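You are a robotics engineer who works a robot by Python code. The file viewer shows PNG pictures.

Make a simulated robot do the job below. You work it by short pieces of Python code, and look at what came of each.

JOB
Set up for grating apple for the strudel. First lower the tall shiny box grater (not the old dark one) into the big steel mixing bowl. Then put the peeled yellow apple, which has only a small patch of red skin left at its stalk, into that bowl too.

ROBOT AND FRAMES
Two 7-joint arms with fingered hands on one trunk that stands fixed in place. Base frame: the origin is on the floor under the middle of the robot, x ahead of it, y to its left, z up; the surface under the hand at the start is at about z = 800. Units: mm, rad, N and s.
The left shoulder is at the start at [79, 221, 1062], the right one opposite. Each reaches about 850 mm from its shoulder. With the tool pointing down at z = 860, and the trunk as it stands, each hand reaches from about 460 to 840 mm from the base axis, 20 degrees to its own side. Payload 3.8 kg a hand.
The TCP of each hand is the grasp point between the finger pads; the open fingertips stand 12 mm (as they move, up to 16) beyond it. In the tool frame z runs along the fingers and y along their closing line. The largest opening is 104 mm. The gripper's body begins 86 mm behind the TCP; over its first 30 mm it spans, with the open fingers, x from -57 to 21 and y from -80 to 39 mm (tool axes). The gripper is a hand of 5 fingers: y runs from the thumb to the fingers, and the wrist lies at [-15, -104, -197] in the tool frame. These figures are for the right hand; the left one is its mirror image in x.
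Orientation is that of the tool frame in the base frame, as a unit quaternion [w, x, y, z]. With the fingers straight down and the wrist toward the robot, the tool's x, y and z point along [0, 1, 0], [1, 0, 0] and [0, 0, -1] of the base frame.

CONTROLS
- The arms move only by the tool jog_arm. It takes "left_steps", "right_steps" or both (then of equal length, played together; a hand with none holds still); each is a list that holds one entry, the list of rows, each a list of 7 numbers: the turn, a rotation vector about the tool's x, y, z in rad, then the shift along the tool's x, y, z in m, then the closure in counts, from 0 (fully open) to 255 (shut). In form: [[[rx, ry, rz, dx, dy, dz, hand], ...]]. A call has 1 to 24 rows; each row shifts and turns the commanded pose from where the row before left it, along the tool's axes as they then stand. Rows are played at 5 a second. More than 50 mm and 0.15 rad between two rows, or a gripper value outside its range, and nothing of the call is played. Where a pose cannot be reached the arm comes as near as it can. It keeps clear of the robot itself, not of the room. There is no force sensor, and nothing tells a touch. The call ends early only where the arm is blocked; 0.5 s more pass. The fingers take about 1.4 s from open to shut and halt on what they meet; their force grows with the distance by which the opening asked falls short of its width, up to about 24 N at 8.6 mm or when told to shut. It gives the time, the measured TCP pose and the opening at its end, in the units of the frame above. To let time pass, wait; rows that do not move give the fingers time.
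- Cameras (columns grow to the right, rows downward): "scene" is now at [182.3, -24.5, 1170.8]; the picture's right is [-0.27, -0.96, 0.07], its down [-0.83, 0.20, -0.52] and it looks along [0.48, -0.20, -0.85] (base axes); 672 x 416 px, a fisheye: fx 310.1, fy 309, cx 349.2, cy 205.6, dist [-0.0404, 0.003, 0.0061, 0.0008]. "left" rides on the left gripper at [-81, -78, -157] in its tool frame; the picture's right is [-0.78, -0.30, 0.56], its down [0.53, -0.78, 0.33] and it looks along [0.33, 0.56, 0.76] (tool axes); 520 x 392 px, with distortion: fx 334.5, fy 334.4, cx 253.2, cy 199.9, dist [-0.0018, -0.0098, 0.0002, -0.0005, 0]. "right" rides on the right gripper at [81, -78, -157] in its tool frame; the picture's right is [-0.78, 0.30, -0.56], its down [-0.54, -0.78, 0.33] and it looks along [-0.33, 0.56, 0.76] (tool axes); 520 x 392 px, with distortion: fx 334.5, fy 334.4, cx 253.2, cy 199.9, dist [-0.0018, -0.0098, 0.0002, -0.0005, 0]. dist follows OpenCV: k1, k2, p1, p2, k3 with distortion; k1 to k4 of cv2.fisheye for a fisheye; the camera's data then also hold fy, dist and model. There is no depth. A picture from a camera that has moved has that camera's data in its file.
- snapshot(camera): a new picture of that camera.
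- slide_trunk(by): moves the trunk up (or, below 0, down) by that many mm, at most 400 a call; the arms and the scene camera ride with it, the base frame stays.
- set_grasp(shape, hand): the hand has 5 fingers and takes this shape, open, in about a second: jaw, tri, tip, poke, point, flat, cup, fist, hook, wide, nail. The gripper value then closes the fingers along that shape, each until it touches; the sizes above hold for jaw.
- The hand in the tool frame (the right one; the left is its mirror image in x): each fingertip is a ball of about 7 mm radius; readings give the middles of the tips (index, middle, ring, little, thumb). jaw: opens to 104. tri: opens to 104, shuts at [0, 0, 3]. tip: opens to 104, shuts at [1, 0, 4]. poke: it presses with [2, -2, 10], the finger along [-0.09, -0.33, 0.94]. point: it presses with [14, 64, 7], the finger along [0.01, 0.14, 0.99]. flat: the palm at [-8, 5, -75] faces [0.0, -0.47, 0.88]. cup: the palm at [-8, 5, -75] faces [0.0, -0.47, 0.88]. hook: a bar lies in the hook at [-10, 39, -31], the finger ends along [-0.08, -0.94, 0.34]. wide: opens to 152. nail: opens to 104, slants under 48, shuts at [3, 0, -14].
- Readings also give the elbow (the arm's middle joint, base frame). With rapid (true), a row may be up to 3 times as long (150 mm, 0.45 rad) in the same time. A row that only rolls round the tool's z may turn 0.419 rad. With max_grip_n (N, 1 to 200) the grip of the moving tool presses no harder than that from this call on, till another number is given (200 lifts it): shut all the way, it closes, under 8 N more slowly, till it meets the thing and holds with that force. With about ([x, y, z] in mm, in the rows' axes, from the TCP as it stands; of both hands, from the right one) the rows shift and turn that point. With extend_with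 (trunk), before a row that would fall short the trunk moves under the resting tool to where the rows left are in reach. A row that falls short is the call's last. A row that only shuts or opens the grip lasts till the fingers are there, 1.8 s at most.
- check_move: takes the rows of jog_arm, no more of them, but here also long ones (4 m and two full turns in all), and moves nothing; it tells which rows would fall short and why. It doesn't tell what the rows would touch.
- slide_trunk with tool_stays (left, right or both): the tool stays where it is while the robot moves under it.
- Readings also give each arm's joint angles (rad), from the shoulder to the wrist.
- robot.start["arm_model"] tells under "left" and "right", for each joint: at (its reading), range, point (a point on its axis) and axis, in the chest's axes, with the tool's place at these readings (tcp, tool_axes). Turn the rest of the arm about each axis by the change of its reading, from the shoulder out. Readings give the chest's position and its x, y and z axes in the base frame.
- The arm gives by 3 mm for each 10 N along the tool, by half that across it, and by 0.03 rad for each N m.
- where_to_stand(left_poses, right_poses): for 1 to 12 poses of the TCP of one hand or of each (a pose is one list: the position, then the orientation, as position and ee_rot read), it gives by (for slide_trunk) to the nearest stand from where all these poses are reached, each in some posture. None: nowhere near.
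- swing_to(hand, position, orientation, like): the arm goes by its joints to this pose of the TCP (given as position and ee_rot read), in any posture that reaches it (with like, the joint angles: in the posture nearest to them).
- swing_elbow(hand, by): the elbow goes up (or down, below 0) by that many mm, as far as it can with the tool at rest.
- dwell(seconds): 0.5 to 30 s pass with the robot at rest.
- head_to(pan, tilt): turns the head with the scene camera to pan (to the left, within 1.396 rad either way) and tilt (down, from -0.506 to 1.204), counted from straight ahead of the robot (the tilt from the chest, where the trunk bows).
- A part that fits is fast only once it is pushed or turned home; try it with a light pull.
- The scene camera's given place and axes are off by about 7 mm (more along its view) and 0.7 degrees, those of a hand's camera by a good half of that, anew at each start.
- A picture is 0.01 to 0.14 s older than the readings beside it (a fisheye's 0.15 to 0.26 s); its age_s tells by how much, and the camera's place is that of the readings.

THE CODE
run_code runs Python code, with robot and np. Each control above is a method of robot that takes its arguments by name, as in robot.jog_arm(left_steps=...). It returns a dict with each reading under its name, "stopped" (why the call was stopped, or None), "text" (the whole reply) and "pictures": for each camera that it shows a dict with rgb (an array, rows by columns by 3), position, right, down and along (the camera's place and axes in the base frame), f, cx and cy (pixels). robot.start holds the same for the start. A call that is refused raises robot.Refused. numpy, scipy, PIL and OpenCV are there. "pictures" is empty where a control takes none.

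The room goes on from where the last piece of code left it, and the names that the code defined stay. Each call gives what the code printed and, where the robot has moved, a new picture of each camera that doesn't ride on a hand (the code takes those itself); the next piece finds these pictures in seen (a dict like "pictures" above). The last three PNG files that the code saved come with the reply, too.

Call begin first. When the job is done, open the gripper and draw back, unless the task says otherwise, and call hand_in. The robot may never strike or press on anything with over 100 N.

Request:
begin()

```text
The code runs in /workdir/runs/start0.
time_s: 0.0
left_position: [596.5, 9.7, 1176.9]
left_ee_rot: [0.0, 0.708, 0.707, 0.0]
left_finger_gap: 103.6
left_shape: jaw
left_fingertips: [[-6.3, 57.6, 2.7], [11.5, 59.6, 3.8], [28.2, 59.6, -0.4], [43.3, 56.7, -19.3], [-0.1, -59.4, 1.6]]
left_joint angles: [1.972, 0.01, -0.689, 1.147, 0.674, -2.009, 0.688]
left_elbow: [364.9, 206.0, 1129.1]
right_position: [409.3, -391.6, 1184.9]
right_ee_rot: [0.0, 0.707, 0.707, 0.001]
right_finger_gap: 103.8
right_shape: jaw
right_fingertips: [[6.6, 57.5, 3.1], [-10.3, 59.3, 3.2], [-28.5, 58.6, 0.2], [-43.0, 57.9, -18.9], [-0.4, -59.5, 2.3]]
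right_joint angles: [0.515, 1.855, 0.553, 1.791, 1.866, -1.667, 0.363]
right_elbow: [76.0, -494.6, 1161.8]
trunk travel left (down, up): [-150.0, 306.0]
chest position: [40.8, 0.3, 1070.8]
chest axes: [[0.97, 0.0, -0.243], [0.0, 1.0, 0.0001], [0.243, -0.0001, 0.97]]
head pan, tilt: [-0.284, 0.792]
at 0 s; pictures: scene
```

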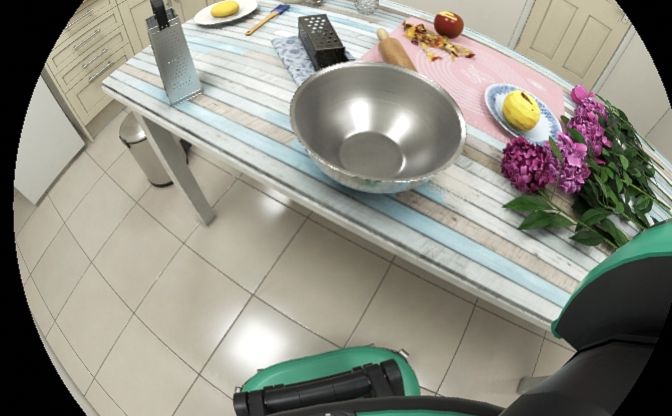

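```python
import numpy as np, cv2, json
from PIL import Image
print(robot.start.keys())
print(robot.start['arm_model'])
for k,v in robot.start['pictures'].items():
    print(k,{a:b for a,b in v.items() if a!='rgb'})
def save(p,name,s=2):
    im=Image.fromarray(p['rgb']); im=im.resize((im.width*s,im.height*s),Image.LANCZOS); im.save(name)
P0=robot.start['pictures']['scene']
save(P0,'s0.png')
r=robot.snapshot(camera='left'); L0=r['pictures']['left']; save(L0,'l0.png')
print({a:b for a,b in L0.items() if a!='rgb'})
r=robot.snapshot(camera='right'); R0=r['pictures']['right']; save(R0,'r0.png')
print(r['text'])
```

```text
dict_keys(['stopped', 'text', 'time_s', 'left_position', 'left_ee_rot', 'left_finger_gap', 'left_shape', 'left_fingertips', 'left_joint angles', 'left_elbow', 'right_position', 'right_ee_rot', 'right_finger_gap', 'right_shape', 'right_fingertips', 'right_joint angles', 'right_elbow', 'trunk travel left (down, up)', 'chest position', 'chest axes', 'head pan, tilt', 'pictures', 'arm_model'])
{'left': {'at': [1.9724, 0.01047, -0.68888, 1.14651, 0.67317, -2.00975, 0.68836], 'range': [[-1.15192, 2.96706], [-0.40143, 2.56563], [-2.56563, 2.56563], [0.03491, 2.51327], [-2.86234, 2.86234], [-2.00713, 2.00713], [-3.00197, 3.00197]], 'point': [[39.6, 152.2, 0.2], [39.6, 221.2, 0.2], [120.3, 222.1, 34.4], [299.6, 205.5, 135.5], [339.5, 153.2, 222.5], [363.9, 25.0, 403.3], [406.7, 25.0, 368.8]], 'axis': [[0.0, -1.0, 0.0001], [-0.3912, 0.0001, 0.9203], [-0.9203, -0.0105, -0.3911], [0.2561, -0.772, -0.5817], [-0.1093, 0.5748, -0.811], [-0.3986, -0.7727, -0.494], [-0.7779, -0.0005, 0.6284]], 'slides': [False, False, False, False, False, False, False], 'tcp': [513.1, 10.1, 237.4], 'tool_axes': [[-0.0008, 1.0, -0.0002], [0.97, 0.0008, 0.243], [0.243, 0.0, -0.97]]}, 'right':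 {'at': [0.51435, 1.85581, 0.55379, 1.79053, 1.86593, -1.66696, 0.36268], 'range': [[-1.15192, 2.96706], [-0.40143, 2.56563], [-2.56563, 2.56563], [0.03491, 2.51327], [-2.86234, 2.86234], [-2.00713, 2.00713], [-3.00197, 3.00197]], 'point': [[39.6, -152.0, 0.2], [39.6, -221.0, 0.2], [27.5, -305.1, 21.7], [13.7, -496.8, 97.1], [66.5, -486.5, 192.0], [180.3, -407.6, 366.8], [223.1, -407.6, 332.3]], 'axis': [[0.0, -1.0, 0.0001], [-0.8704, 0.0, -0.4923], [-0.1384, -0.9596, 0.2448], [-0.8596, 0.2392, 0.4516], [0.5103, 0.3535, 0.784], [0.2233, -0.9348, 0.2762], [0.7777, 0.0, -0.6287]], 'slides': [False, False, False, False, False, False, False], 'tcp': [329.5, -392.7, 200.8], 'tool_axes': [[-0.0003, 1.0, -0.0003], [0.9701, 0.0003, 0.2427], [0.2427, -0.0002, -0.9701]]}}
scene {'position': array([ 182.3,  -24.5, 1170.8]), 'right': array([-0.2726, -0.9597,  0.0682]), 'down': array([-0.8333,  0.2001, -0.5153]), 'along': array([ 0.4809, -0.1973, -0.8543]), 'f': 310.1, 'cx': 349.2, 'cy': 205.6, 'fy': 309.0, 'dist': array([-0.0404,  0.003 ,  0.0061,  0.0008]), 'model': 'fisheye', 'age_s': 0.229}
right {'position': array([ 331.7, -311.6, 1342.6]), 'right': array([ 0.2969, -0.7765,  0.5558]), 'down': array([-0.7769, -0.5349, -0.3322]), 'along': array([ 0.5552, -0.3332, -0.7621]), 'f': 334.5, 'cx': 253.2, 'cy': 199.9, 'fy': 334.4, 'dist': array([-0.0018, -0.0098,  0.0002, -0.0005,  0.    ]), 'model': 'radial', 'age_s': 0.042}
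left {'position': array([ 519.3,  -70.8, 1333.4]), 'right': array([-0.2953, -0.7752, -0.5584]), 'down': array([-0.7768,  0.535 , -0.332 ]), 'along': array([ 0.5561,  0.3358, -0.7602]), 'f': 334.5, 'cx': 253.2, 'cy': 199.9, 'fy': 334.4, 'dist': array([-0.0018, -0.0098,  0.0002, -0.0005,  0.    ]), 'model': 'radial', 'age_s': 0.046}
{'position': array([ 519.3,  -70.8, 1333.4]), 'right': array([-0.2953, -0.7752, -0.5584]), 'down': array([-0.7768,  0.535 , -0.332 ]), 'along': array([ 0.5561,  0.3358, -0.7602]), 'f': 334.5, 'cx': 253.2, 'cy': 199.9, 'fy': 334.4, 'dist': array([-0.0018, -0.0098,  0.0002, -0.0005,  0.    ]), 'model': 'radial', 'age_s': 0.046}
taken
at 0 s; pictures: s0.png, l0.png, r0.png
```

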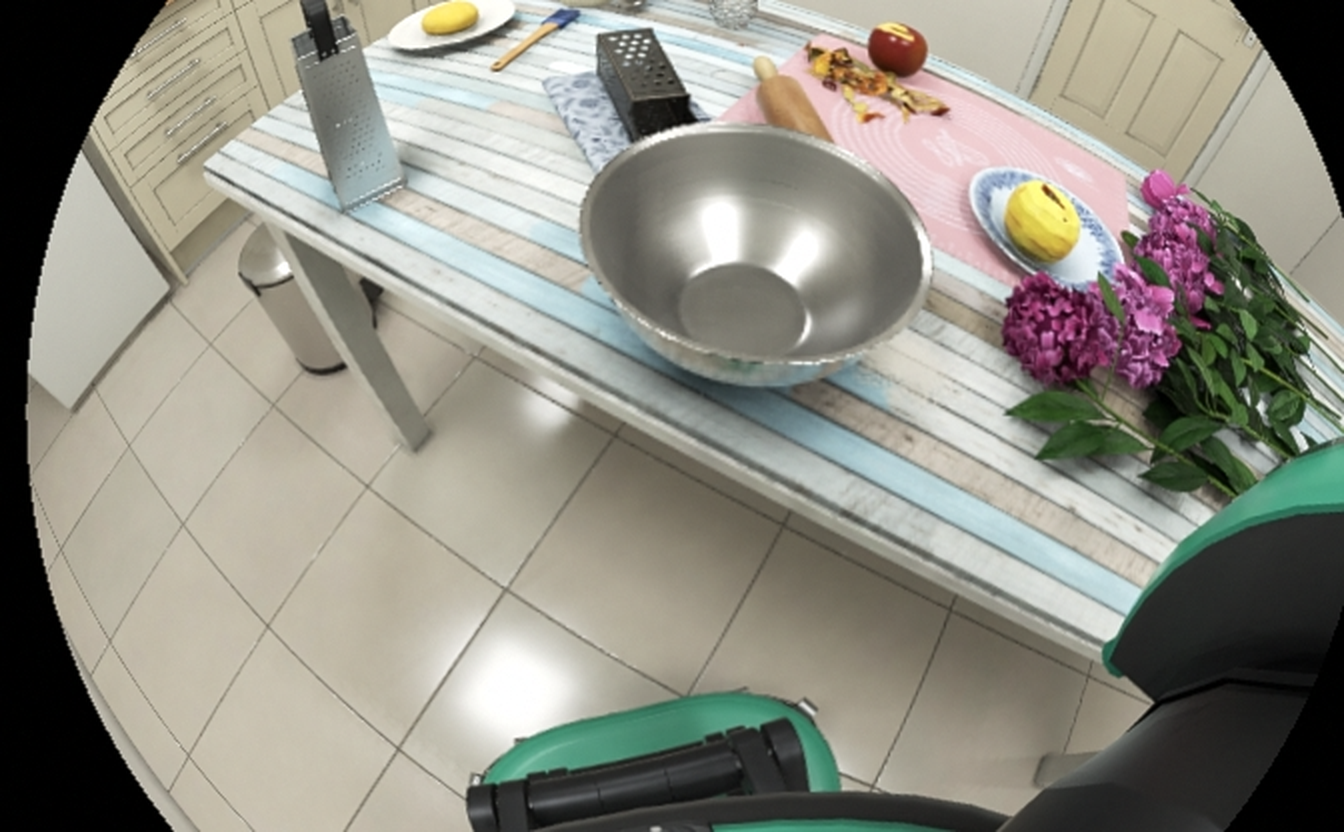

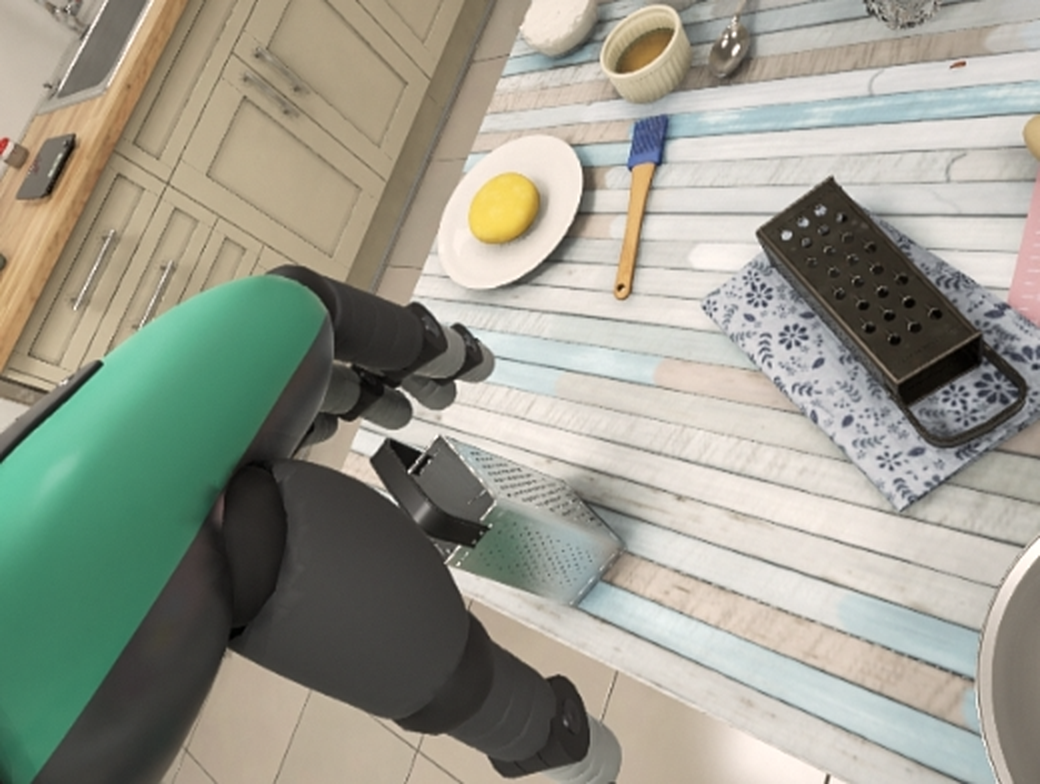

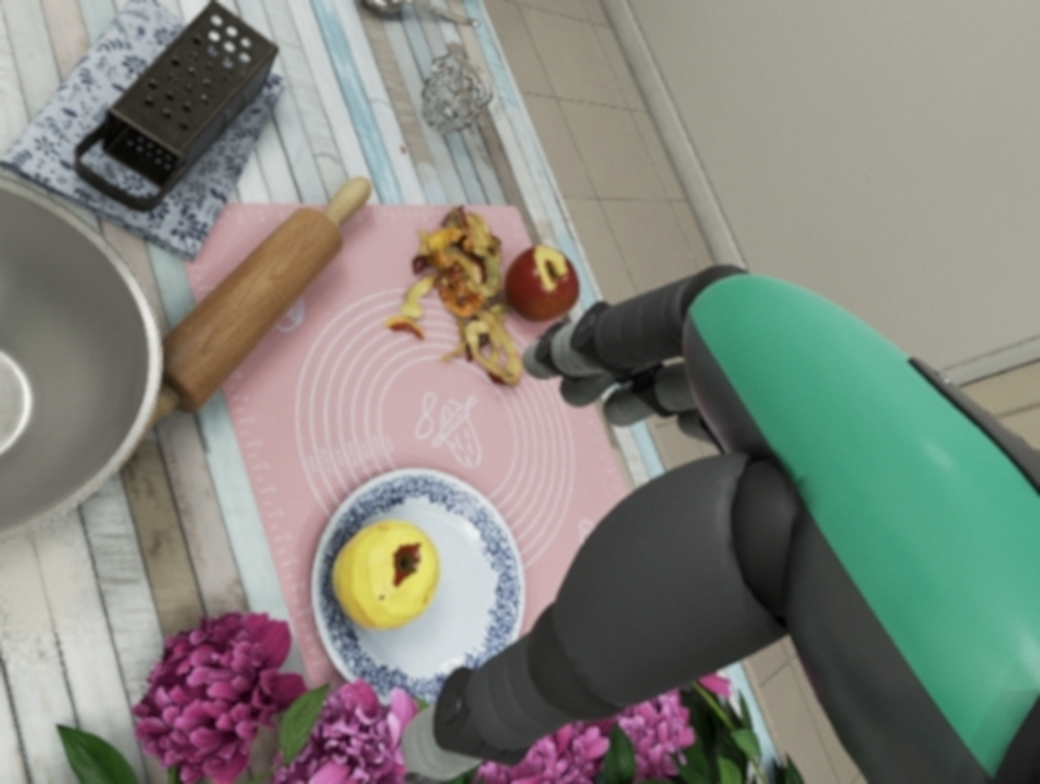

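```python
from scipy.spatial.transform import Rotation as Rot
def KD(p):
    return np.array([[p['f'],0,p['cx']],[0,p.get('fy',p['f']),p['cy']],[0,0,1.]]),np.array(p['dist'],float)
def camR(p): return np.stack([p['right'],p['down'],p['along']],1)
def ray(p,u,v):
    K,D=KD(p); pt=np.array([[[u,v]]],float)
    if p['model']=='fisheye':
        x=(u-K[0,2])/K[0,0]; y=(v-K[1,2])/K[1,1]; td=np.hypot(x,y); t=td
        for i in range(20):
            t=td/(1+D[0]*t**2+D[1]*t**4+D[2]*t**6+D[3]*t**8)
        d=np.array([np.sin(t)*x/max(td,1e-9),np.sin(t)*y/max(td,1e-9),np.cos(t)])
    else:
        x,y=cv2.undistortPoints(pt,K,D)[0,0]; d=np.array([x,y,1.])
    d=camR(p)@d; return d/np.linalg.norm(d)
def onz(p,u,v,z):
    d=ray(p,u,v); o=np.array(p['position']); return o+d*(z-o[2])/d[2]
def proj(p,X):
    K,D=KD(p); X=np.atleast_2d(np.array(X,float)); c=(X-p['position'])@camR(p)
    if p['model']=='fisheye':
        r=np.hypot(c[:,0],c[:,1]); t=np.arctan2(r,c[:,2]); td=t*(1+D[0]*t**2+D[1]*t**4+D[2]*t**6+D[3]*t**8)
        return np.stack([K[0,0]*td*c[:,0]/r+K[0,2],K[1,1]*td*c[:,1]/r+K[1,2]],1)
    return cv2.projectPoints(c.reshape(-1,1,3),np.zeros(3),np.zeros(3),K,D)[0][:,0]
def tri(obs):
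    A=np.zeros((3,3));b=np.zeros(3)
    for p,u,v in obs:
        d=ray(p,u,v); M=np.eye(3)-np.outer(d,d); A+=M; b+=M@p['position']
    X=np.linalg.solve(A,b)
    res=[float(np.linalg.norm(np.cross(X-p['position'],ray(p,u,v)))) for p,u,v in obs]
    return X.round(1),np.round(res,1)
def crop(p,box,name,s=5,pts=None,grid=20):
    x0,y0,x1,y1=box
    im=np.array(Image.fromarray(p['rgb']).crop(box).resize(((x1-x0)*s,(y1-y0)*s),Image.BICUBIC))
    if grid:
        for x in range((x0//grid+1)*grid,x1,grid):
            X=int((x-x0+.5)*s); cv2.line(im,(X,0),(X,8),(255,0,0),1); cv2.putText(im,str(x),(X-12,20),0,0.4,(255,0,0),1)
        for y in range((y0//grid+1)*grid,y1,grid):
            Y=int((y-y0+.5)*s); cv2.line(im,(0,Y),(8,Y),(255,0,0),1); cv2.putText(im,str(y),(10,Y+4),0,0.4,(255,0,0),1)
    if pts is not None:
        for u,v in proj(p,pts):
            cv2.circle(im,(int((u-x0+.5)*s),int((v-y0+.5)*s)),2,(255,0,255),-1)
    Image.fromarray(im).save(name)
r=robot.head_to(pan=0.55,tilt=0.55); S1=r['pictures']['scene']; save(S1,'s1.png'); print(r['text'])
print({a:b for a,b in S1.items() if a!='rgb'})
print('apple',tri([(P0,521,110),(R0,193,287)]))
print('grater corners', tri([(P0,202,93),(L0,312,274)]), tri([(P0,172,105),(L0,287,302)]))
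print('lemon',tri([(P0,225,8.5),(L0,252,104)]))
print('brush',tri([(P0,248,33.5),(L0,311,146)]))
print('pin',tri([(P0,381,32),(R0,180,93)]))
```

```text
Traceback (most recent call last):
  File "code2", line 43, in <module>
    r=robot.head_to(pan=0.55,tilt=0.55); S1=r['pictures']['scene']; save(S1,'s1.png'); print(r['text'])
                                            ~~~~~~~~~~~~~^^^^^^^^^
KeyError: 'scene'
at 2 s; pictures: scene
```

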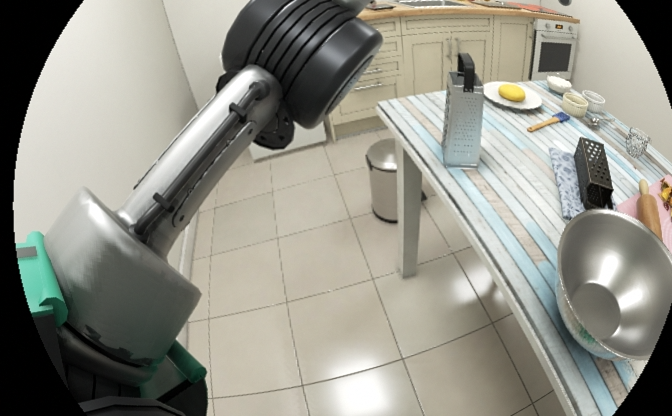

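```python
S1=seen['scene']
print({a:b for a,b in S1.items() if a!='rgb'})
print('apple',tri([(P0,521,110),(R0,193,287)]))
print('grater corners', tri([(P0,202,93),(L0,312,274)]), tri([(P0,172,105),(L0,287,302)]))
print('lemon',tri([(P0,225,8.5),(L0,252,104)]))
print('brush',tri([(P0,248,33.5),(L0,311,146)]))
print('pin',tri([(P0,381,32),(R0,180,93)]))
crop(S1,(410,40,530,180),'c1.png',6)
crop(L0,(170,200,330,320),'c2.png',6)
crop(P0,(125,0,225,120),'c3.png',7)
```

```text
{'position': array([ 186.9,   50.4, 1192.5]), 'right': array([ 0.5062, -0.853 , -0.1269]), 'down': array([-0.6405, -0.2733, -0.7177]), 'along': array([ 0.5776,  0.4446, -0.6846]), 'f': 310.1, 'cx': 349.2, 'cy': 205.6, 'fy': 309.0, 'dist': array([-0.0404,  0.003 ,  0.0061,  0.0008]), 'model': 'fisheye', 'age_s': 0.218}
apple (array([ 487.1, -480.8,  857.1]), array([2.4, 2.4]))
grater corners (array([704.7, 106.7, 812.8]), array([0.1, 0.1])) (array([681.2, 166.5, 819.3]), array([1.5, 1.5]))
lemon (array([1095.4,   67.2,  844.1]), array([1.4, 1.4]))
brush (array([920.5,   3.1, 822.2]), array([0.4, 0.4]))
pin (array([ 810.1, -305.5,  840.9]), array([1.6, 1.6]))
at 2 s; pictures: c1.png, c2.png, c3.png
```

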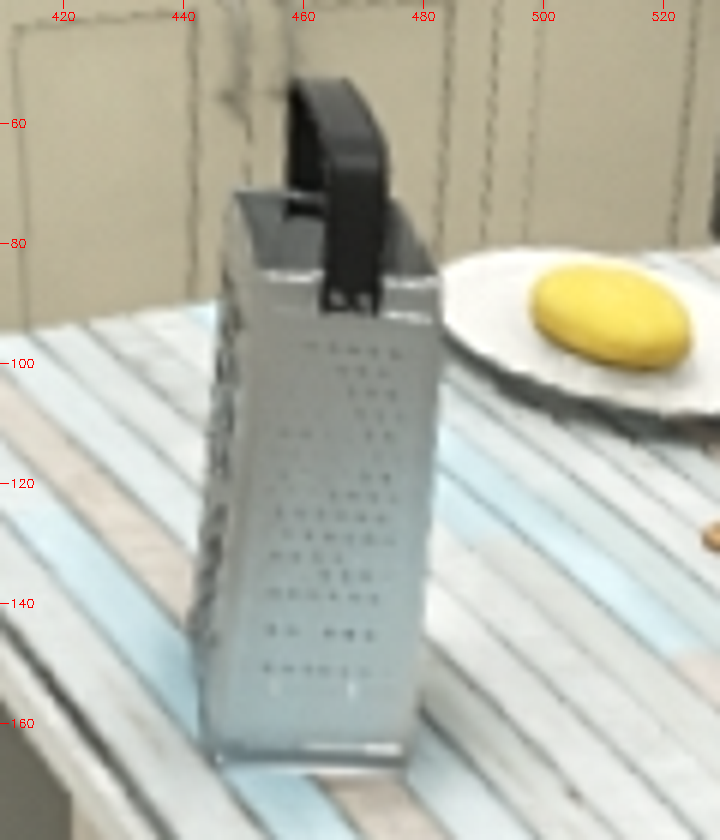

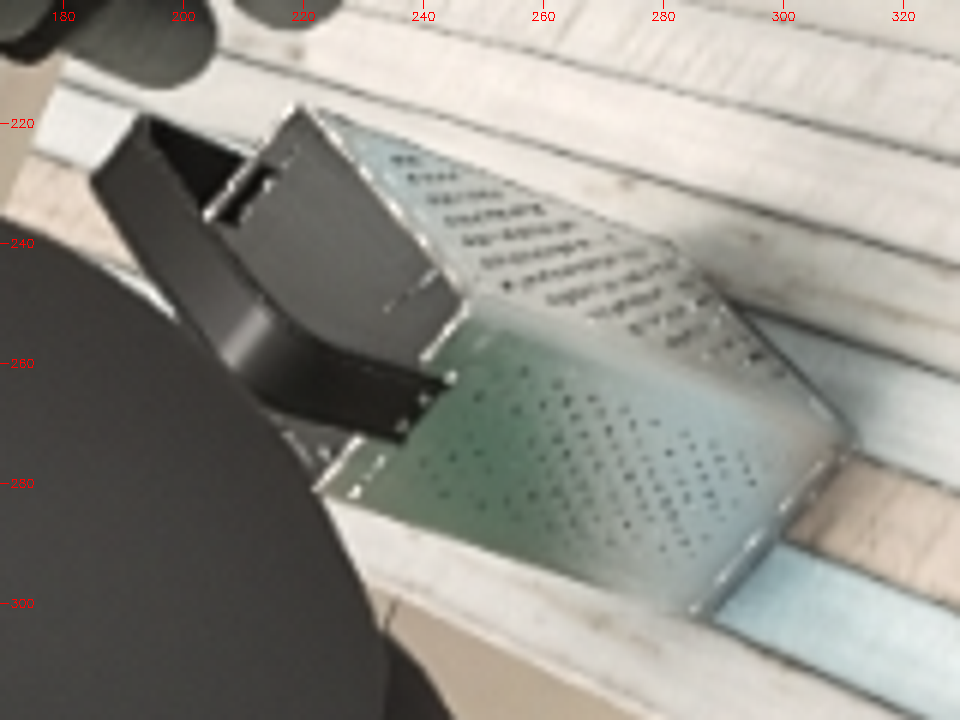

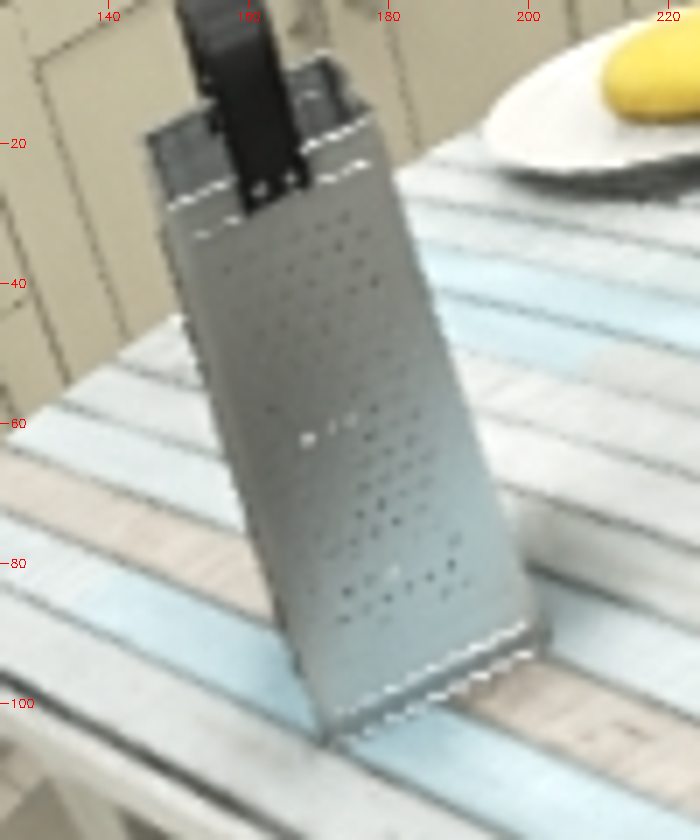

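```python
G={}
G['tnl']=tri([(S1,450.7,84.8),(L0,222.5,280.8),(P0,148.1,29.2)])
G['tnr']=tri([(S1,482.5,85.5),(L0,247.8,249.5),(P0,178.1,15.9)])
G['tfr']=tri([(S1,475.3,72.5),(L0,219.5,216.8),(P0,171.6,7.4)])
G['tfl']=tri([(S1,448.5,71.5),(P0,145.4,18.8)])
G['bnl']=tri([(S1,444.8,167.8),(L0,285.3,302.5),(P0,171.4,105.9)])
G['bnr']=tri([(S1,477.5,168.7),(L0,312.3,273.2),(P0,203.4,91.6)])
for k,v in G.items(): print(k,v)
print(onz(L0,282,240.3,812))
crop(P0,(280,50,480,210),'c1.png',5)
crop(S1,(540,195,672,375),'c2.png',5)
crop(R0,(0,70,130,290),'c3.png',4)
```

```text
tnl (array([693.9, 168.7, 987.7]), array([5.1, 3.8, 2.7]))
tnr (array([711.6, 115. , 990.3]), array([4.1, 2.2, 2.2]))
tfr (array([781.4, 141.5, 989.2]), array([3.1, 1.5, 1.9]))
tfl (array([795. , 203.4, 978.3]), array([1., 1.]))
bnl (array([684.1, 172.4, 812.4]), array([3., 1., 3.]))
bnr (array([706.2, 106.1, 812.8]), array([3. , 0.6, 2.9]))
[787.75454281 134.2696423  812.        ]
at 2 s; pictures: c1.png, c2.png, c3.png
```

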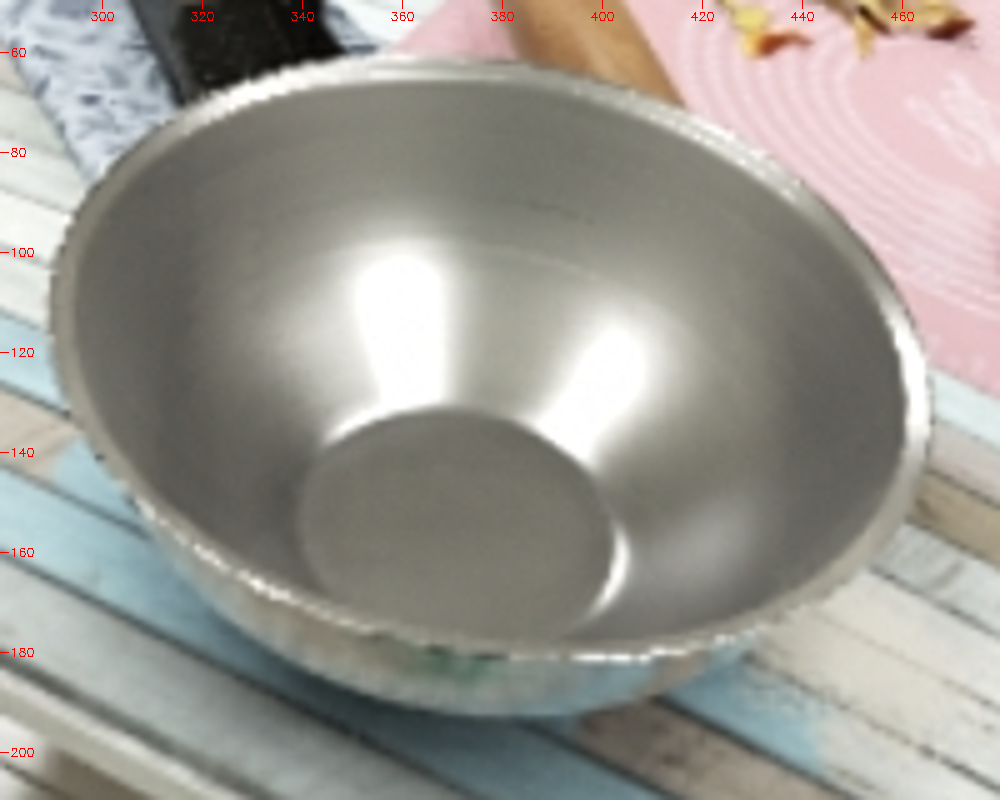

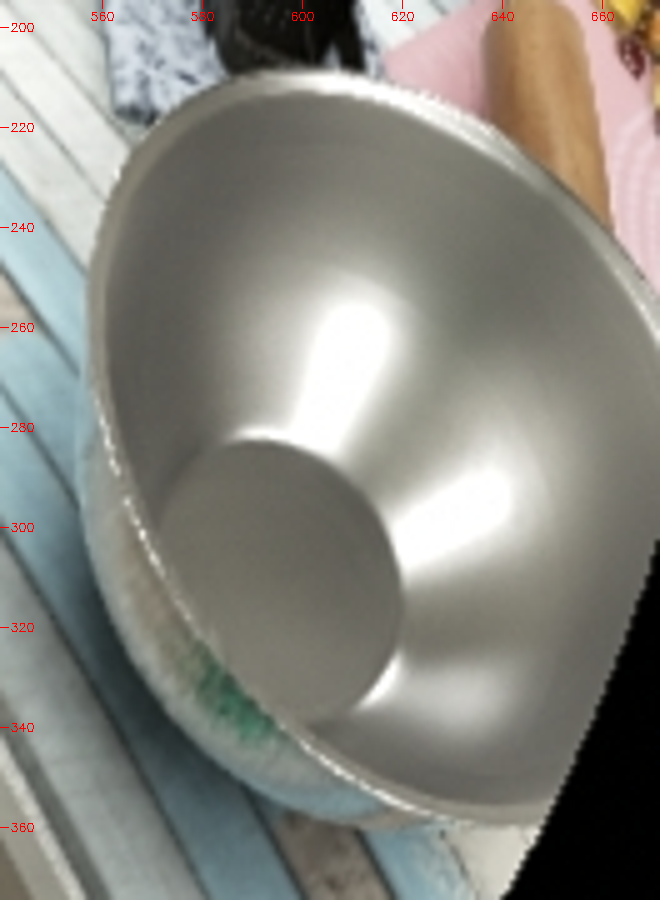

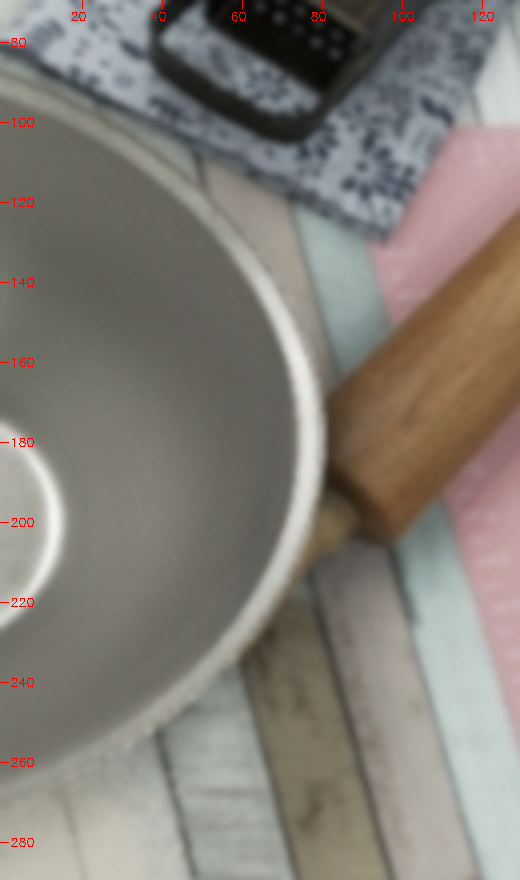

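```python
from scipy.optimize import least_squares
def cp(box0,s,pts): return [(box0[0]+x/s-.5,box0[1]+y/s-.5) for x,y in pts]
rimobs=[(P0,u,v) for u,v in cp((280,50),5,[(50,300),(80,200),(200,100),(400,55),(600,78),(790,170),(900,300),(933,410),(880,540),(760,632),(600,660),(400,642),(250,590),(110,470)])]
rimobs+=[(S1,u,v) for u,v in cp((540,195),5,[(300,70),(180,100),(100,210),(86,310),(110,470),(200,650),(330,770),(480,826),(500,130),(620,260)])]
rimobs+=[(R0,u,v) for u,v in cp((0,70),4,[(20,72),(200,175),(300,310),(328,440),(290,590),(160,730),(20,785)])]
rimobs+=[(L0,488.5,335),(L0,497,298),(L0,518,270),(L0,492,375)]
def fitc(obs,x0,z=None):
    def f(x):
        zz=x[3] if z is None else z
        return [np.linalg.norm(onz(p,u,v,zz)[:2]-x[:2])-x[2] for p,u,v in obs]
    s=least_squares(f,x0); return s.x.round(1),np.round(s.fun,1)
print(fitc(rimobs,[480,-200,130,920]))
bot=[(P0,u,v) for u,v in cp((280,50),5,[(298,520),(335,445),(440,405),(540,430),(600,490),(617,560),(590,615),(320,590)])]
bot+=[(S1,u,v) for u,v in cp((540,195),5,[(165,510),(200,455),(260,438),(340,470),(400,570),(390,670),(330,718)])]
bot+=[(R0,u,v) for u,v in cp((0,70),4,[(5,430),(52,520),(5,615)])]
print(fitc(bot,[480,-200,50,815]))
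print(fitc(bot,[480,-200,50],815))
# table edge
for u,v in [(102,84),(250,180),(400,255),(550,322)]: print(onz(P0,u,v,812).round())
```

```text
(array([ 462.5, -165.1,  119.3,  907.4]), array([-1.8,  0.9,  3.3,  3.7,  4.3,  2.6, -1.3, -1.4, -3.6, -1.5, -2.4,
       -1.6, -0.4, -2.3, -0.5,  1.8,  1.9,  1.8,  3.1,  3.9,  1.9,  0.4,
        0.5, -9.3, -3.1, -0.1,  0.4,  1.4,  3.4,  4. , -0.8, -2.4, -2.6,
       -3.7, -0.4]))
(array([ 462.6, -164.4,   50. ,  813. ]), array([-1.1,  0.2,  3.9,  3.6,  0.6, -0.2, -0.6, -0.4,  1.5,  1.1, -1.1,
       -2.9, -3.1, -0.9, -0. , -3.4,  0.2,  2.8]))
(array([ 461.4, -163.8,   49.8]), array([-1.2, -0.2,  3.4,  3.1,  0.3, -0.3, -0.6, -0.3,  1.8,  1.2, -1.3,
       -3.4, -3.8, -1.4, -0.1, -2.4,  1.5,  3.7]))
[901. 428. 812.]
[460.  21. 812.]
[ 298. -150.  812.]
[ 132. -332.  812.]
at 2 s; pictures: none, as the robot has not moved
```

```python
ST={}
def upd(r):
    for k,v in r.items():
        if k not in('pictures','text','stopped'): ST[k]=v
    return r
upd(robot.start)
def q2R(q): return Rot.from_quat([q[1],q[2],q[3],q[0]]).as_matrix()
def R2q(R): x,y,z,w=Rot.from_matrix(R).as_quat(); return [float(w),float(x),float(y),float(z)]
def pose(h): return np.array(ST[h+'_position'],float),q2R(ST[h+'_ee_rot'])
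RD=np.array([[0,1,0],[1,0,0],[0,0,-1.]]).T
def Rz(a): return Rot.from_euler('z',a,degrees=True).as_matrix()
def Rx(a): return Rot.from_euler('x',a,degrees=True).as_matrix()
def Ry(a): return Rot.from_euler('y',a,degrees=True).as_matrix()
GR={'left':0,'right':0}
def rows_to(p0,R0_,p1,R1,g,step=30,astep=0.1,n=None):
    rv=Rot.from_matrix(R0_.T@R1).as_rotvec(); d=np.array(p1,float)-p0
    if n is None: n=int(max(1,np.ceil(np.linalg.norm(d)/step),np.ceil(np.linalg.norm(rv)/astep)))
    rows=[];R=R0_.copy()
    for i in range(n):
        rows.append([*map(float,rv/n),*map(float,R.T@d/n/1000),float(g)]); R=R@Rot.from_rotvec(rv/n).as_matrix()
    return rows
def show(h,r=None):
    p,R=pose(h)
    print(h,p,'y',R[:,1].round(3),'z',R[:,2].round(3),'gap',ST[h+'_finger_gap'],'q',ST[h+'_joint angles'],'elb',ST[h+'_elbow'],'stopped',r and r['stopped'])
def move(h,p1,R1=None,g=None,step=30,astep=0.1,quiet=False,**kw):
    p0,R0_=pose(h)
    if R1 is None: R1=R0_
    if g is not None: GR[h]=g
    rows=rows_to(p0,R0_,p1,R1,GR[h],step,astep)
    for i in range(0,len(rows),24):
        r=upd(robot.jog_arm(**{h+'_steps':[rows[i:i+24]]},**kw))
        if r['stopped']: print(r['text']); break
    if not quiet: show(h,r)
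    return r
def chk(h,poses):
    p0,R0_=pose(h); rows=[]
    for p1,R1 in poses:
        rows+=rows_to(p0,R0_,p1,R1,GR[h],n=1); p0,R0_=np.array(p1,float),R1
    r=robot.check_move(**{h+'_steps':[rows]}); print(r['text']); return r
def snap(c):
    return robot.snapshot(camera=c)['pictures'][c]
AM=robot.start['arm_model']
def fk(h,q,full=False):
    m=AM[h]; R=np.eye(3); t=np.zeros(3); pts=[]
    for i in range(7):
        a=np.array(m['axis'][i]); a=a/np.linalg.norm(a); c=np.array(m['point'][i]); pts.append(R@c+t)
        Ri=Rot.from_rotvec(a*(q[i]-m['at'][i])).as_matrix()
        t=R@(c-Ri@c)+t; R=R@Ri
    C=np.array(ST['chest axes']).T; c0=np.array(ST['chest position'])
    p=C@(R@np.array(m['tcp'])+t)+c0; Rt=C@R@np.array(m['tool_axes']).T
    if full: return p,Rt,[C@x+c0 for x in pts]
    return p,Rt
print(fk('left',ST['left_joint angles'],True))
def ik(h,p,R,q0=None,w=0.5):
    rg=np.array(AM[h]['range']); q0=np.clip(np.array(ST[h+'_joint angles'] if q0 is None else q0),rg[:,0]+1e-3,rg[:,1]-1e-3)
    def f(q):
        pp,RR=fk(h,q); return np.r_[pp-p,300*Rot.from_matrix(R.T@RR).as_rotvec(),w*(q-q0)]
    s=least_squares(f,q0,bounds=(rg[:,0],rg[:,1])); return s.x.round(2),round(float(np.linalg.norm(s.fun[:6])),1)
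for yaw in (-71,):
  for tilt in (0,15,30,45):
    Rg=Rz(yaw)@RD@Rz(0)@Ry(tilt)
    print(yaw,tilt,Rg[:,2].round(2),ik('left',np.array([735,153,975]),Rg),ik('left',np.array([735,153,1100]),Rg),ik('left',np.array([462,-165,1100]),Rg),ik('left',np.array([462,-165,975]),Rg))
    print(robot.where_to_stand(left_poses=[[735,153,975]+R2q(Rg),[735,153,1100]+R2q(Rg),[462,-165,1100]+R2q(Rg),[462,-165,975]+R2q(Rg)])['text'])
```

```text
(array([ 596.07131192,    9.84258445, 1176.24212804]), array([[ 1.13300634e-03,  9.99948647e-01,  7.89999534e-05],
       [ 9.99999673e-01, -1.18190045e-03, -7.42903666e-05],
       [-7.07989135e-05,  7.90824499e-05, -9.99948999e-01]]), [array([  79.2606 ,  152.49998, 1061.38642]), array([  79.26060268,  221.49998   , 1061.39331933]), array([ 165.85602899,  222.35536546, 1074.92273659]), array([ 364.3587562 ,  205.64636404, 1129.33534215]), array([ 424.16507921,  153.27441212, 1204.01026693]), array([ 491.6747948 ,   24.9641248 , 1373.41139867]), array([ 524.81070468,   24.89521809, 1329.54862688])])
-71 0 [ 0.  0. -1.] (array([ 1.9 ,  0.11, -0.52,  0.19,  1.13, -1.55, -1.17]), 18.9) (array([ 2.11,  0.13, -0.79,  0.19,  1.4 , -1.63, -1.06]), 45.5) (array([ 1.7 , -0.21, -0.64,  1.38,  1.08, -1.81,  0.05]), 0.0) (array([ 1.42, -0.06, -0.83,  1.61,  1.02, -1.64,  0.07]), 0.0)
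by: None
-71 15 [ 0.24  0.08 -0.97] (array([ 1.64,  0.23, -0.49,  0.77,  1.04, -1.52, -1.05]), 0.0) (array([ 2.1 ,  0.08, -0.47,  0.19,  1.  , -1.54, -1.2 ]), 7.3) (array([ 1.74, -0.16, -0.77,  1.51,  0.99, -1.78,  0.04]), 0.0) (array([ 1.51, -0.01, -0.98,  1.73,  0.91, -1.6 ,  0.1 ]), 0.0)
by: None
-71 30 [ 0.47  0.16 -0.87] (array([ 1.47,  0.38, -0.58,  1.18,  1.02, -1.36, -0.98]), 0.0) (array([ 1.79,  0.27, -0.54,  0.91,  1.01, -1.52, -1.02]), 0.0) (array([ 1.81, -0.11, -0.91,  1.64,  0.89, -1.74,  0.04]), 0.0) (array([ 1.61,  0.03, -1.15,  1.84,  0.77, -1.57,  0.16]), 0.0)
by: 0.0
-71 45 [ 0.67  0.23 -0.71] (array([ 1.4 ,  0.55, -0.73,  1.45,  0.96, -1.12, -0.91]), 0.0) (array([ 1.64,  0.41, -0.62,  1.27,  0.97, -1.35, -0.97]), 0.0) (array([ 1.88, -0.07, -1.06,  1.76,  0.78, -1.71,  0.05]), 0.0) (array([ 1.72,  0.04, -1.32,  1.92,  0.62, -1.57,  0.22]), 0.0)
by: 0.0
at 2 s; pictures: scene
```

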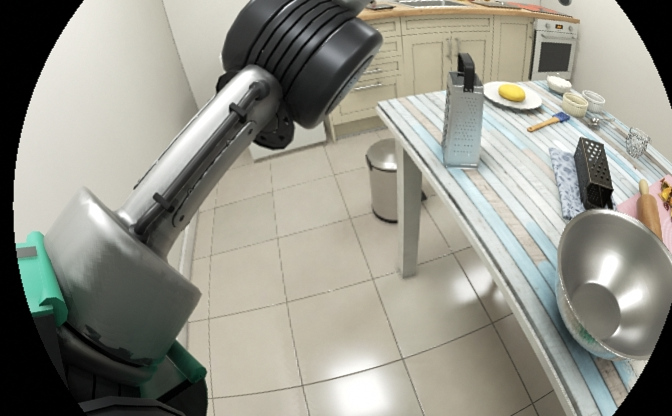

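```python
sil=[(P0,u,v) for u,v in cp((280,50),5,[(150,535),(200,605),(260,655),(330,688),(420,710),(500,716),(600,705),(680,682),(750,645)])]
sil+=[(S1,u,v) for u,v in cp((540,195),5,[(78,470),(88,560),(120,650),(180,735),(260,795),(340,822),(410,828)])]
bc=np.array([462.5,-165])
for z in range(810,915,10):
    print(z,[int(np.linalg.norm(onz(p,u,v,z)[:2]-bc)) for p,u,v in sil])
def Rside(yaw,down):
    # left hand, fingers on the left side; tool z heads along yaw and dips by down
    z=np.array([np.cos(np.radians(down)),0,-np.sin(np.radians(down))]); y=np.array([0,1.,0]); x=np.cross(y,z)
    return Rz(yaw)@np.stack([x,y,z],1)
rng=np.random.default_rng(0)
def ikall(h,p,R,n=12):
    rg=np.array(AM[h]['range']); out=[]
    for i in range(n):
        q,e=ik(h,np.array(p,float),R,rng.uniform(rg[:,0],rg[:,1])*0.7,w=0.05)
        if e<2: out.append((q,fk(h,q,True)[2][3].round()))
    return out
for down in (20,35,50):
    print('down',down)
    for p,yaw in [([735,153,945],19),([735,153,1070],19),([462,-165,1070],-45),([462,-165,945],-45),([462,-165,945],-70)]:
        print(p,yaw,ik('left',np.array(p),Rside(yaw,down),[1.0,0.4,-0.6,1.4,-1,-1,0]))
```

```text
810 [94, 83, 76, 71, 67, 67, 72, 82, 95, 84, 76, 72, 70, 74, 81, 92]
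820 [94, 86, 81, 77, 73, 73, 77, 84, 94, 87, 81, 78, 78, 79, 84, 92]
830 [94, 89, 86, 83, 80, 80, 82, 87, 95, 90, 87, 85, 85, 85, 88, 93]
840 [96, 93, 91, 89, 87, 86, 87, 90, 96, 94, 93, 92, 92, 91, 92, 95]
850 [98, 97, 97, 96, 94, 93, 92, 94, 98, 98, 99, 100, 99, 98, 96, 97]
860 [100, 102, 103, 102, 101, 100, 98, 99, 100, 103, 105, 107, 106, 104, 102, 101]
870 [104, 107, 109, 109, 108, 106, 104, 103, 103, 108, 112, 114, 114, 111, 107, 105]
880 [108, 112, 115, 115, 114, 113, 110, 109, 107, 114, 118, 121, 121, 118, 113, 109]
890 [112, 118, 121, 122, 121, 120, 117, 114, 111, 120, 125, 128, 128, 125, 119, 114]
900 [117, 123, 127, 129, 128, 127, 123, 120, 116, 126, 132, 135, 136, 132, 126, 120]
910 [122, 129, 134, 135, 135, 133, 130, 126, 121, 132, 139, 143, 143, 139, 132, 126]
down 20
[735, 153, 945] 19 (array([ 1.1 , -0.28, -0.34,  1.08, -1.2 , -1.59,  2.52]), 0.0)
[735, 153, 1070] 19 (array([ 1.33, -0.32, -0.28,  1.08, -1.17, -1.67,  2.31]), 0.0)
[462, -165, 1070] -45 (array([ 0.83, -0.4 , -1.  ,  2.05, -0.73, -1.75,  1.9 ]), 0.0)
[462, -165, 945] -45 (array([ 0.2 , -0.37, -1.01,  2.05, -1.05, -1.21,  1.9 ]), 0.0)
[462, -165, 945] -70 (array([ 0.09, -0.4 , -0.75,  2.21, -0.35, -1.01,  1.21]), 0.0)
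down 35
[735, 153, 945] 19 (array([ 1.23, -0.34, -0.22,  0.99, -1.1 , -1.69,  2.31]), 0.0)
[735, 153, 1070] 19 (array([ 1.51, -0.35, -0.17,  0.9 , -1.06, -1.79,  2.16]), 0.0)
[462, -165, 1070] -45 (array([ 1.08, -0.4 , -0.94,  1.95, -0.47, -2.01,  1.84]), 10.5)
[462, -165, 945] -45 (array([ 0.48, -0.4 , -1.02,  1.99, -0.87, -1.62,  1.75]), 0.0)
[462, -165, 945] -70 (array([ 0.34, -0.4 , -0.79,  2.16, -0.43, -1.39,  1.23]), 0.0)
down 50
[735, 153, 945] 19 (array([ 1.44, -0.35, -0.12,  0.75, -0.97, -1.8 ,  2.19]), 0.0)
[735, 153, 1070] 19 (array([ 1.81, -0.33, -0.11,  0.48, -0.85, -1.86,  2.15]), 0.0)
[462, -165, 1070] -45 (array([ 1.13, -0.4 , -0.87,  1.84, -0.37, -2.01,  1.7 ]), 57.1)
[462, -165, 945] -45 (array([ 0.82, -0.4 , -1.  ,  1.85, -0.59, -2.  ,  1.73]), 0.0)
[462, -165, 945] -70 (array([ 0.61, -0.4 , -0.82,  2.04, -0.41, -1.72,  1.24]), 0.0)
at 2 s; pictures: none, as the robot has not moved
```

```python
Rg=Rz(-71)@RD@Ry(30)
pre=np.array([660,128,1115.])
chk('left',[(pre,Rg)])
r=move('left',pre,Rg)
L1=snap('left'); save(L1,'l1.png')
```

```text
every row is in reach
left fingertips at the last pose, as now bent (base frame): [[675.0, 72.0, 1110.0], [690.0, 76.0, 1117.0], [702.0, 80.0, 1129.0], [704.0, 84.0, 1153.0], [641.0, 184.0, 1114.0]]
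left [ 658.1  129.3 1115. ] y [ 0.328 -0.945  0.002] z [ 0.474  0.162 -0.865] gap 103.6 q [1.749, 0.485, -0.724, 1.368, 1.22, -1.539, -0.703] elb [345.1, 339.2, 1070.7] stopped None
at 5 s; pictures: scene, l1.png
```

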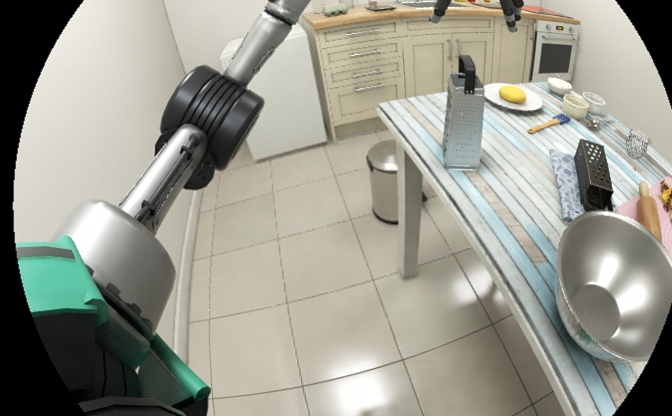

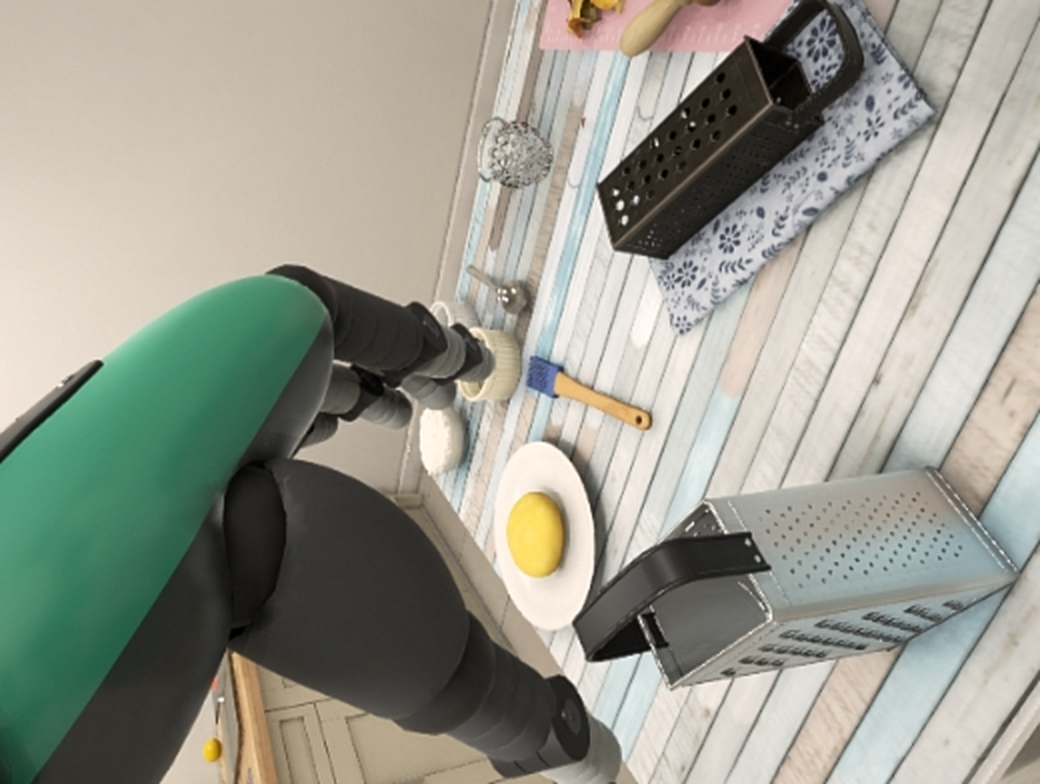

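```python
crop(L1,(275,220,520,355),'c1.png',5)
print(ST['chest position'],ST['chest axes'],ST['right_position'])
```

```text
[41.1, -0.2, 1073.5] [[0.9707, 0.0, -0.2402], [0.0, 1.0, 0.0001], [0.2402, -0.0001, 0.9707]] [409.2, -391.6, 1185.1]
at 5 s; pictures: c1.png
```

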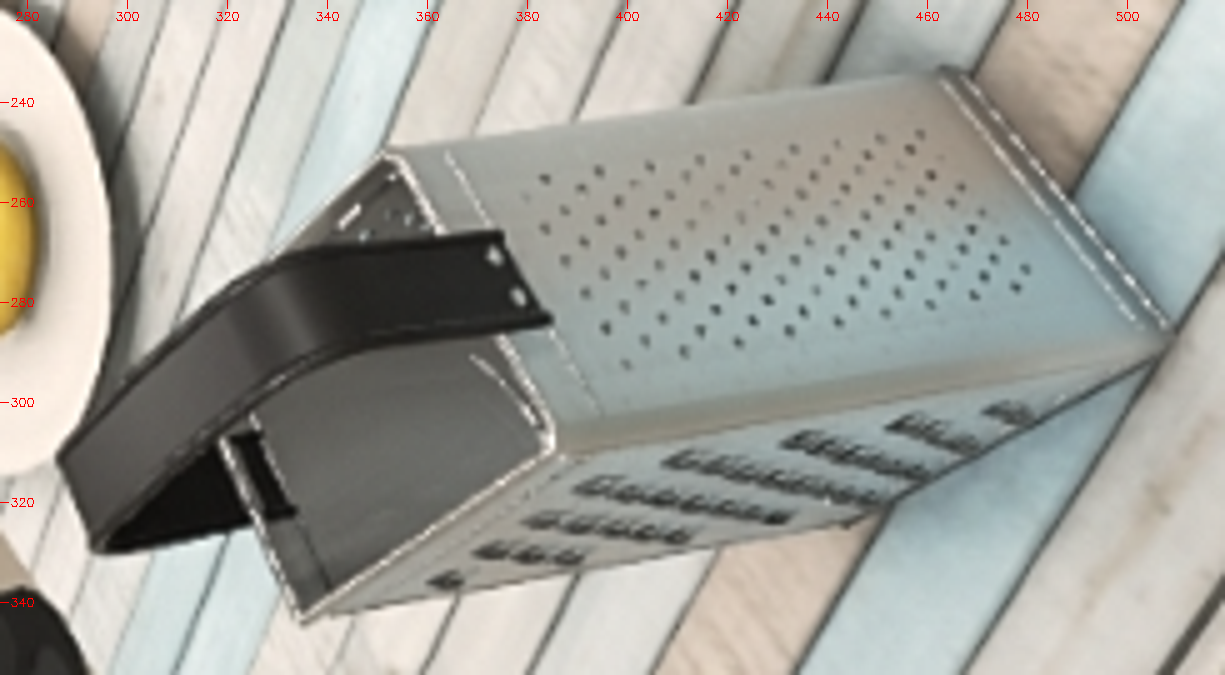

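```python
a=cp((275,220),5,[(556,447),(388,148),(300,623),(1176,335),(955,62),(500,230),(552,320),(305,315),(75,505)])
print('tnl',tri([(L1,*a[0]),(L0,222.5,280.8)]))
print('tnr',tri([(L1,*a[1]),(L0,247.8,249.5)]))
print('tfl',onz(L1,*a[2],989))
print('tfr',onz(L0,219.5,216.8,989))
print('bnl',tri([(L1,*a[3]),(L0,285.3,302.5)]))
print('bnr',tri([(L1,*a[4]),(L0,312.3,273.2)]))
b=cp((170,200),6,[(452,378),(405,445),(250,340),(118,148)])
print('h',tri([(L1,*a[5]),(L0,*b[0])]),tri([(L1,*a[6]),(L0,*b[1])]))
print('hbend',tri([(L1,*a[7]),(L0,*b[2])]),'hfar',tri([(L1,*a[8]),(L0,*b[3])]))
print('brush hole',tri([(L1,319,210),(L0,311,145)]))
```

```text
tnl (array([696.2, 169.6, 978.9]), array([0.6, 0.6]))
tnr (array([713.5, 115.8, 982.8]), array([1., 1.]))
tfl [755.77396444 194.95187836 989.        ]
tfr [780.48988229 139.89417538 989.        ]
bnl (array([682.6, 172.2, 807.4]), array([2.9, 2.9]))
bnr (array([705.7, 106.7, 807.8]), array([1.8, 1.8]))
h (array([706.2, 133.3, 968.9]), array([1.6, 1.6])) (array([698.1, 149.8, 970.2]), array([0.9, 0.9]))
hbend (array([ 708.5,  144.7, 1020.1]), array([4.8, 4.8])) hfar (array([ 774. ,  168.6, 1022.4]), array([0.6, 0.6]))
brush hole (array([930.2,   3.4, 813.7]), array([0.9, 0.9]))
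at 5 s; pictures: none, as the robot has not moved
```

```python
pa=np.array([440,-440,1040.]); Ra=Rz(-10)@RD
chk('right',[(pa,Ra)])
r=move('right',pa,Ra)
R1=snap('right'); save(R1,'r1.png')
r=upd(robot.head_to(pan=-0.7,tilt=0.7))
S2=snap('scene'); save(S2,'s2.png')
```

```text
every row is in reach
right fingertips at the last pose, as now bent (base frame): [[498.0, -446.0, 1038.0], [496.0, -462.0, 1037.0], [493.0, -479.0, 1041.0], [488.0, -494.0, 1060.0], [382.0, -431.0, 1039.0]]
right [ 438.6 -441.7 1041.4] y [ 0.984 -0.176  0.001] z [ 0.002  0.001 -1.   ] gap 103.8 q [0.483, 1.244, 0.538, 2.035, 1.248, -1.836, 0.405] elb [122.7, -502.0, 992.1] stopped None
at 8 s; pictures: scene, r1.png, s2.png
```

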